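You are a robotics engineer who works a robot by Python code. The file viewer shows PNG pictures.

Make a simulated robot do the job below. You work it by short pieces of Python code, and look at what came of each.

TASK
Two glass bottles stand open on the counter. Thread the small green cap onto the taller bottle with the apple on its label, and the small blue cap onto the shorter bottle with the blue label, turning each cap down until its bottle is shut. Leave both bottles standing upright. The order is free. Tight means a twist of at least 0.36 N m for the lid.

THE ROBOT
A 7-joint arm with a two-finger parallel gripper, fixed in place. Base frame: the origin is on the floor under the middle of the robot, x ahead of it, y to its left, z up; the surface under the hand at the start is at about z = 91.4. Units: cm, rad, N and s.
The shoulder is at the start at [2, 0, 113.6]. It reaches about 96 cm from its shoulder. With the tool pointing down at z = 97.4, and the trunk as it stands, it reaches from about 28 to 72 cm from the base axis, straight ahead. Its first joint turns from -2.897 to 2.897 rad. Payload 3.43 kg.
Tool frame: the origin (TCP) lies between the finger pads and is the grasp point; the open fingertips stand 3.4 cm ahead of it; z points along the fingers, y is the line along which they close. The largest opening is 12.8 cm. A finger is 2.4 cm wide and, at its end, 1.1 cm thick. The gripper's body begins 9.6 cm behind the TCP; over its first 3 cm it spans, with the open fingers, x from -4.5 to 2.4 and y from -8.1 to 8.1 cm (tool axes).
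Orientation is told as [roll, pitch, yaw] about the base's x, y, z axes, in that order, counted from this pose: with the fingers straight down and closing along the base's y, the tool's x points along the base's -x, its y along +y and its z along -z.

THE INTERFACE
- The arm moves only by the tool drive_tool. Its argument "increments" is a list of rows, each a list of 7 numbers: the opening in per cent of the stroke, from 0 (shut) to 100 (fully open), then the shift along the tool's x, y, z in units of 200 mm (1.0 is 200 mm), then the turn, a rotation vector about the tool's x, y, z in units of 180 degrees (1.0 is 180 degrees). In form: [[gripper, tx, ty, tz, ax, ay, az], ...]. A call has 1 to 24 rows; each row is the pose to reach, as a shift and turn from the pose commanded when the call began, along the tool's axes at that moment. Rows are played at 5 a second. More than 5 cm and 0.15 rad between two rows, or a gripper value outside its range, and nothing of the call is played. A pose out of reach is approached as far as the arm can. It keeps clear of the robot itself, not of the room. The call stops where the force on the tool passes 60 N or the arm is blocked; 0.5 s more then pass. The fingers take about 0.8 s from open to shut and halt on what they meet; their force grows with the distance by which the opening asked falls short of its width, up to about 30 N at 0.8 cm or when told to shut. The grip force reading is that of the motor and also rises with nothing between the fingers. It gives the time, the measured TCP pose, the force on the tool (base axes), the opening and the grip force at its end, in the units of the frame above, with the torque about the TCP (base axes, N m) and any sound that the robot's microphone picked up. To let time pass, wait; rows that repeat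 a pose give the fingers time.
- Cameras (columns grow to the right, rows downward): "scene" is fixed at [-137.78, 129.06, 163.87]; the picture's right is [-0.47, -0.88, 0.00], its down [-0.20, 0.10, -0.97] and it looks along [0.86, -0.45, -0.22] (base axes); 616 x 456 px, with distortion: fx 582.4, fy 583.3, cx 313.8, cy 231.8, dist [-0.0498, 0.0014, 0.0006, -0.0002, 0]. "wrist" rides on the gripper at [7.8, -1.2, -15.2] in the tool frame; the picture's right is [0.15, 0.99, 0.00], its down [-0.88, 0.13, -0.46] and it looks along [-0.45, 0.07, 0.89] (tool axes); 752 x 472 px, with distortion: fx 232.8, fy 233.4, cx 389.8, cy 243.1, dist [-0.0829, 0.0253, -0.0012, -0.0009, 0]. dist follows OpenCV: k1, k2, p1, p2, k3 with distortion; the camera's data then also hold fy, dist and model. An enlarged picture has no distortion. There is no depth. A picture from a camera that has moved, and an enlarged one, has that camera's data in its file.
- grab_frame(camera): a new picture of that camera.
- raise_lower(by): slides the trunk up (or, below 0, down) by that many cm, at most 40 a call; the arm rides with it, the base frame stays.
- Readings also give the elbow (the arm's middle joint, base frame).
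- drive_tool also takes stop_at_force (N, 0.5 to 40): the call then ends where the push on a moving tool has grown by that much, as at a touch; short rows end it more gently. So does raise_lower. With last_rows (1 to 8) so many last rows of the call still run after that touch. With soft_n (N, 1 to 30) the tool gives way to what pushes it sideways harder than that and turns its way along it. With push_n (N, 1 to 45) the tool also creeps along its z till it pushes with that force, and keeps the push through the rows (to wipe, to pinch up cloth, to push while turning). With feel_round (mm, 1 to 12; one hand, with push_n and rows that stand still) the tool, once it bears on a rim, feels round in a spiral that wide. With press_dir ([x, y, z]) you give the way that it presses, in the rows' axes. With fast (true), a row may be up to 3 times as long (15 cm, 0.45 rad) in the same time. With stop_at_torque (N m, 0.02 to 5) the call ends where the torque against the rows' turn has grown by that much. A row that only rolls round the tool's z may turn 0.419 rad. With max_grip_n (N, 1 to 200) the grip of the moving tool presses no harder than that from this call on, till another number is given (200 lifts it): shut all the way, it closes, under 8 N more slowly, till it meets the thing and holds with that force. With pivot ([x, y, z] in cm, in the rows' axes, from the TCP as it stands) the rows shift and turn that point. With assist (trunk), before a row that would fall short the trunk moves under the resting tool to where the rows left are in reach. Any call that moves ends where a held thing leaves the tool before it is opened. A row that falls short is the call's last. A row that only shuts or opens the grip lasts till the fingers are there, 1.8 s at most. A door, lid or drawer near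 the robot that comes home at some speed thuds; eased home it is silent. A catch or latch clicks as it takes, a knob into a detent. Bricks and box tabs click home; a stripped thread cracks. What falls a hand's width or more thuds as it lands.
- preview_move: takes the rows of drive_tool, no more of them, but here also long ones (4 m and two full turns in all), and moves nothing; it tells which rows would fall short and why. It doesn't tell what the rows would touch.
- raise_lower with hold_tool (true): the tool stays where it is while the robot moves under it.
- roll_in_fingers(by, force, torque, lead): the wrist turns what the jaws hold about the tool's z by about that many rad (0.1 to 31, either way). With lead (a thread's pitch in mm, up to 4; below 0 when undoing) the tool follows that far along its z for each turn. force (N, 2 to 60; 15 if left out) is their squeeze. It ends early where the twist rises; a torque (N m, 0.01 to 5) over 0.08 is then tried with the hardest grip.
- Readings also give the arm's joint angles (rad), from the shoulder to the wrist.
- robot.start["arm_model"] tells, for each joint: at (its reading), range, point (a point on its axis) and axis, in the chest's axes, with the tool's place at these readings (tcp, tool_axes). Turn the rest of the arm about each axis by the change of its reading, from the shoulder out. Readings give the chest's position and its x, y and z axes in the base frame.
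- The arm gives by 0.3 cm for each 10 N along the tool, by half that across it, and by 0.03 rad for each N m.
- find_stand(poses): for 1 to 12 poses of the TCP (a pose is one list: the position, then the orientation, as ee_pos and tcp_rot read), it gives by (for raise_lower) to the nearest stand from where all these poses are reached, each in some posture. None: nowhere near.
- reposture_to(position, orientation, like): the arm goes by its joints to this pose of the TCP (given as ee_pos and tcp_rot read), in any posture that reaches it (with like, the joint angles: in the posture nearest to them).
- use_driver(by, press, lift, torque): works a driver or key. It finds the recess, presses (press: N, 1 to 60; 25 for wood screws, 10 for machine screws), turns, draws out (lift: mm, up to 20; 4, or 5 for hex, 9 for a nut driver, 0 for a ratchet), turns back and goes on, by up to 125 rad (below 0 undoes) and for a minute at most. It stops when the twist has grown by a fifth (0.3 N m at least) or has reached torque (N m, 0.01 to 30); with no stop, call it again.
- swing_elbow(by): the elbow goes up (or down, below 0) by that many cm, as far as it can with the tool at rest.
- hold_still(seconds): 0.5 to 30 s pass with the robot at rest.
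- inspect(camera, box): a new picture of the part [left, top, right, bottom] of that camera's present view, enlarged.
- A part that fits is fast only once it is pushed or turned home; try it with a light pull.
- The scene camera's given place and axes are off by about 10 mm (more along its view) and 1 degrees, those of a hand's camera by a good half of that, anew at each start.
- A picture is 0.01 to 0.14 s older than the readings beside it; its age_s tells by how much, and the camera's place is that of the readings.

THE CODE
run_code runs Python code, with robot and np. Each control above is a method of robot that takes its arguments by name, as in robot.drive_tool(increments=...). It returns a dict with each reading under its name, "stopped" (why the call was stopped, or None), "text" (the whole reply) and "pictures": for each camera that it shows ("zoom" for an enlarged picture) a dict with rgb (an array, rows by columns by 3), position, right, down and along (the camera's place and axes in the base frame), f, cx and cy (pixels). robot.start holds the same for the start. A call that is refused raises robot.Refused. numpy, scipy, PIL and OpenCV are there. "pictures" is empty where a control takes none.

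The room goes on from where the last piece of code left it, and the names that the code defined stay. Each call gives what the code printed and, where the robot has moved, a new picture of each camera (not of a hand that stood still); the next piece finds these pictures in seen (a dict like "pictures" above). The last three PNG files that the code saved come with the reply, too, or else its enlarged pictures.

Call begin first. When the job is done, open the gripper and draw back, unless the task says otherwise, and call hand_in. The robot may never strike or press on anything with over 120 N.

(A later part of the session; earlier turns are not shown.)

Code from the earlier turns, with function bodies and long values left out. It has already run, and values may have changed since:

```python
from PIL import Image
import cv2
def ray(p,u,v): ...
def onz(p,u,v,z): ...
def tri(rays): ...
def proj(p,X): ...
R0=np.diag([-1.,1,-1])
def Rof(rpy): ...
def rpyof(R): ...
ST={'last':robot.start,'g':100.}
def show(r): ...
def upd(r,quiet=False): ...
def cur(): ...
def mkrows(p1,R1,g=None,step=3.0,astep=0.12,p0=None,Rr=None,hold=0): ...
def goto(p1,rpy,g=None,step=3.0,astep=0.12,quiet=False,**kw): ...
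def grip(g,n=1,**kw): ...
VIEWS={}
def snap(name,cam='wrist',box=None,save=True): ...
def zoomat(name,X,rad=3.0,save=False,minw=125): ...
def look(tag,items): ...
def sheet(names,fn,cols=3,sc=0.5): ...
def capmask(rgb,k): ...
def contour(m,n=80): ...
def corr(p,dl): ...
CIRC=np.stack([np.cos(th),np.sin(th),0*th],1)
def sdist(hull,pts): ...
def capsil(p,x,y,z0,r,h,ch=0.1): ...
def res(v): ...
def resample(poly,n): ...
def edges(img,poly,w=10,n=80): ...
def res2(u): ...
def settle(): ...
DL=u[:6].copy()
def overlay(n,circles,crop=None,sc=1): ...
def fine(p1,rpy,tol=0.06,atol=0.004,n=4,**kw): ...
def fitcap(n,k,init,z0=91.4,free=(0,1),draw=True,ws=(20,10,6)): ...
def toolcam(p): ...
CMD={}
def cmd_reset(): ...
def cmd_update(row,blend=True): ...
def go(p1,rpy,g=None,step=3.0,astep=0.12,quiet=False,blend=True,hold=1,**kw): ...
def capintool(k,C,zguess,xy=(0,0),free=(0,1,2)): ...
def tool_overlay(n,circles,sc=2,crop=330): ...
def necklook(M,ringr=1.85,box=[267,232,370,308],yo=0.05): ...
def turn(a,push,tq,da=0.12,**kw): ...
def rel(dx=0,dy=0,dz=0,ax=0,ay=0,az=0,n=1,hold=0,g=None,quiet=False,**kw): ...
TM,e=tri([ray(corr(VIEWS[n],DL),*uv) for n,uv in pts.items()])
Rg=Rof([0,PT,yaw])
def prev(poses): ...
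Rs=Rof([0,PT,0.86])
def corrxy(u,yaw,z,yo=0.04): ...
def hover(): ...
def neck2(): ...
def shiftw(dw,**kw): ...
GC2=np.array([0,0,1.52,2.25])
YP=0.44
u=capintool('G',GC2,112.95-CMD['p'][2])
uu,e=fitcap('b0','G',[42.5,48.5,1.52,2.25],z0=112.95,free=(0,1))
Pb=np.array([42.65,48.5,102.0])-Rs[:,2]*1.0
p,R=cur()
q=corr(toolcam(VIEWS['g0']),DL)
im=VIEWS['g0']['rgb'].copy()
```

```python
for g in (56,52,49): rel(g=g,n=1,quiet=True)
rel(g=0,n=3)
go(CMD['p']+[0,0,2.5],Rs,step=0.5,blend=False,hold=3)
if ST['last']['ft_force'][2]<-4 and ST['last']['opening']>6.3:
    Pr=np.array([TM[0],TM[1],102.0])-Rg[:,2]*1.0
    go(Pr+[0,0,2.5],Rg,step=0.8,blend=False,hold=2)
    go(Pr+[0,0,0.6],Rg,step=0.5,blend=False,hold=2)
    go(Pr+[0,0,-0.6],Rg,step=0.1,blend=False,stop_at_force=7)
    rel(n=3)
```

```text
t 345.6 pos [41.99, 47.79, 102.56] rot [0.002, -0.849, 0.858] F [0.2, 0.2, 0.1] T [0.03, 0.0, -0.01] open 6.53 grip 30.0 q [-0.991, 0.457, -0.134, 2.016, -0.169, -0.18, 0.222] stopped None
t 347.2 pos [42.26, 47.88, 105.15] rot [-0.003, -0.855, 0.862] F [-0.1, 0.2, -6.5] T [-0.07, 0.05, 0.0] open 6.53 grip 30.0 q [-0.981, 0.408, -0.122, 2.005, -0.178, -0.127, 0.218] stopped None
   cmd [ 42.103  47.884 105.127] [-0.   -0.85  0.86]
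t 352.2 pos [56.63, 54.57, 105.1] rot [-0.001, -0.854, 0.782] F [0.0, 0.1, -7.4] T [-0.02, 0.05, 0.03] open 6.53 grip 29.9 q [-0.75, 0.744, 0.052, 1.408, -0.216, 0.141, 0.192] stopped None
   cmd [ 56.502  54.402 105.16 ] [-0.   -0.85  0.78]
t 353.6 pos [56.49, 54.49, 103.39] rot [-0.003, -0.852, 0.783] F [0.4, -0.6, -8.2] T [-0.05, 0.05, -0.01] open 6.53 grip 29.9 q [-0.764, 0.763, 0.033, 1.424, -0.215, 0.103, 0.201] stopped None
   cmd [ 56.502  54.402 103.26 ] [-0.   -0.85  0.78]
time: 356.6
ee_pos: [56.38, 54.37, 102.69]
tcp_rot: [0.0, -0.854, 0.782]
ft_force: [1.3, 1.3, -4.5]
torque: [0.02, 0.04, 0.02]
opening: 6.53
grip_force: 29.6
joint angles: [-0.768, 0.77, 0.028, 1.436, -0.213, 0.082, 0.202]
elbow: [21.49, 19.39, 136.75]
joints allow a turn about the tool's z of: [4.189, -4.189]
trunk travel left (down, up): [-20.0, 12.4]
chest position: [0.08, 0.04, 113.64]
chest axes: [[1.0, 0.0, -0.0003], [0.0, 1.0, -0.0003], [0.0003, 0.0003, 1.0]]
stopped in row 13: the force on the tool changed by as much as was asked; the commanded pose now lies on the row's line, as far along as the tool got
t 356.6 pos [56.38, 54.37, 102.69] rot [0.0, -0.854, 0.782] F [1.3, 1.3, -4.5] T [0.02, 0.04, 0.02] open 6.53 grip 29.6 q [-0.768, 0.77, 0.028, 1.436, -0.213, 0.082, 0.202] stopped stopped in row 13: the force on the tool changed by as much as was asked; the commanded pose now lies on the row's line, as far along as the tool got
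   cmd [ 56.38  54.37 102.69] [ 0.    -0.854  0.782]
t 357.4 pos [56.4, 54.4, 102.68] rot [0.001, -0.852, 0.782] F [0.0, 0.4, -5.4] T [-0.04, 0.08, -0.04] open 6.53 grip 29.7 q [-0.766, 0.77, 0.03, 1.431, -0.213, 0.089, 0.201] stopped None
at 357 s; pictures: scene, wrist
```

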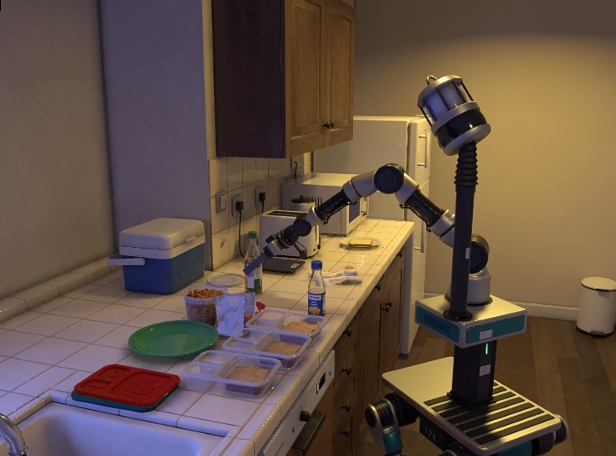

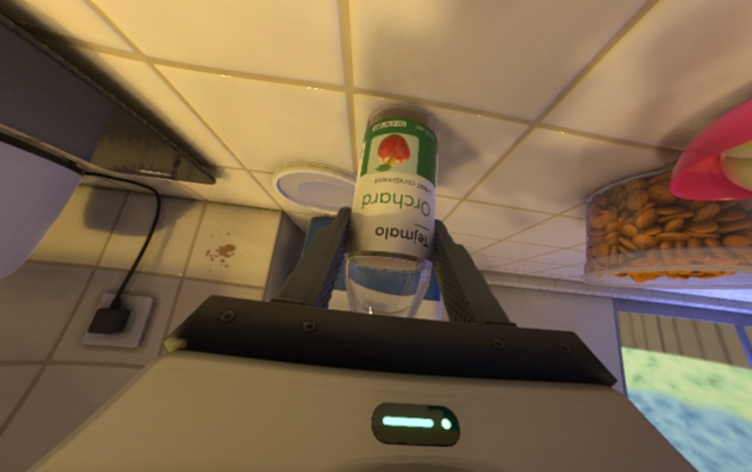

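```python
go(CMD['p']+[0,0,-0.15],CMD['R'],blend=False,hold=3)
for g in (48,52,56,62): rel(g=g,n=1,quiet=True)
rel(g=100,n=2)
go(CMD['p']-Rg[:,2]*9,Rg,step=1.5,stop_at_force=6)
go([47,44,124],Rg,step=2.0,quiet=True)
go([39.4,30,132],[0,-0.3,0.75])
upd(robot.hold_still(seconds=2))
snap('a',cam='scene',box=[200,215,380,350]);
snap('b',cam='scene',box=[235,222,338,298]);
```

```text
t 358.3 pos [56.37, 54.42, 102.69] rot [-0.004, -0.854, 0.787] F [1.0, -1.4, -0.6] T [-0.11, 0.06, -0.03] open 6.53 grip 29.3 q [-0.773, 0.771, 0.023, 1.431, -0.213, 0.087, 0.202] stopped None
   cmd [ 56.38  54.37 102.54] [ 0.    -0.854  0.782]
t 363.6 pos [56.38, 54.33, 102.61] rot [-0.001, -0.857, 0.781] F [0.9, -0.4, -0.4] T [0.01, 0.01, -0.01] open 12.8 grip 0.1 q [-0.77, 0.77, 0.026, 1.44, -0.213, 0.079, 0.202] stopped None
t 367.7 pos [51.92, 49.84, 108.33] rot [-0.001, -0.857, 0.781] F [0.1, -1.0, 0.6] T [-0.01, -0.04, 0.0] open 12.8 grip 0.0 q [-0.77, 0.529, 0.024, 1.684, -0.206, 0.073, 0.204] stopped None
   cmd [ 51.747  49.727 108.405] [-0.001 -0.854  0.78 ]
t 371.8 pos [39.62, 29.76, 131.86] rot [0.005, -0.303, 0.752] F [-1.1, -0.4, 0.6] T [0.01, 0.01, 0.01] open 12.8 grip 0.2 q [-0.482, 0.066, 0.187, 1.424, 0.017, 1.351, -0.087] stopped None
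   cmd [ 39.455  29.94  131.965] [ 0.001 -0.301  0.75 ]
t 373.8 pos [39.63, 29.72, 131.86] rot [0.002, -0.299, 0.753] F [0.3, 0.8, -0.2] T [0.0, -0.01, 0.01] open 12.8 grip 0.1 q [-0.482, 0.07, 0.187, 1.421, 0.016, 1.356, -0.087] stopped None
at 374 s; pictures: scene, wrist, a.png, b.png
```

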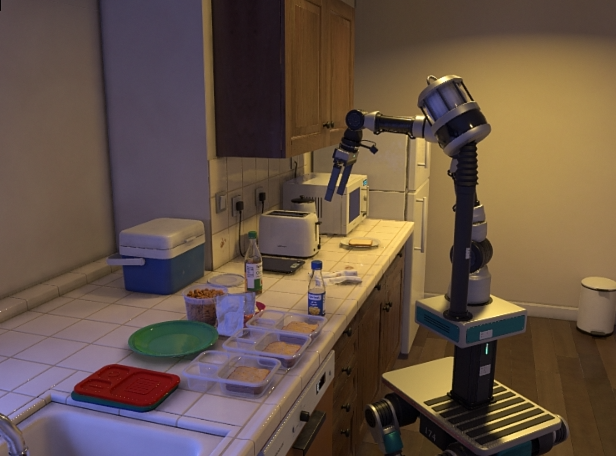

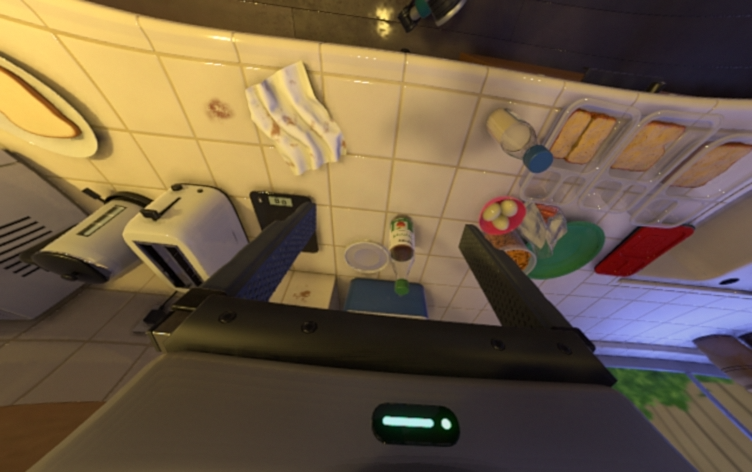

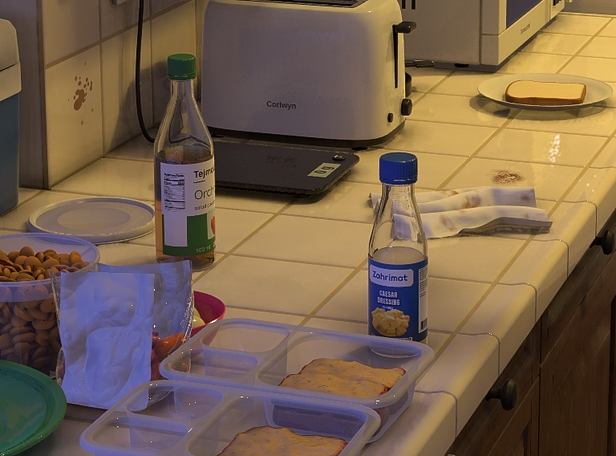

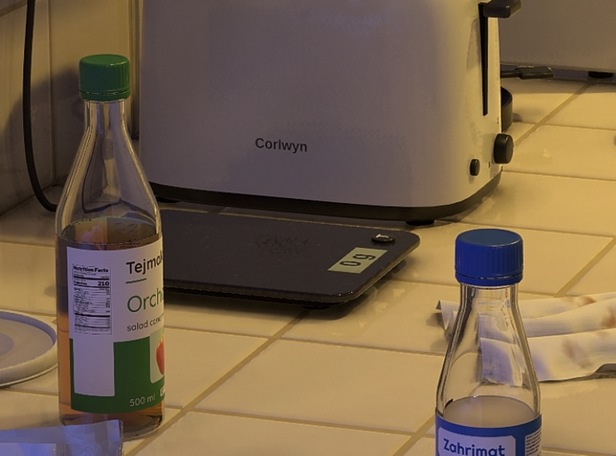

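Request:
hand_in()

```text
Handed in.
```

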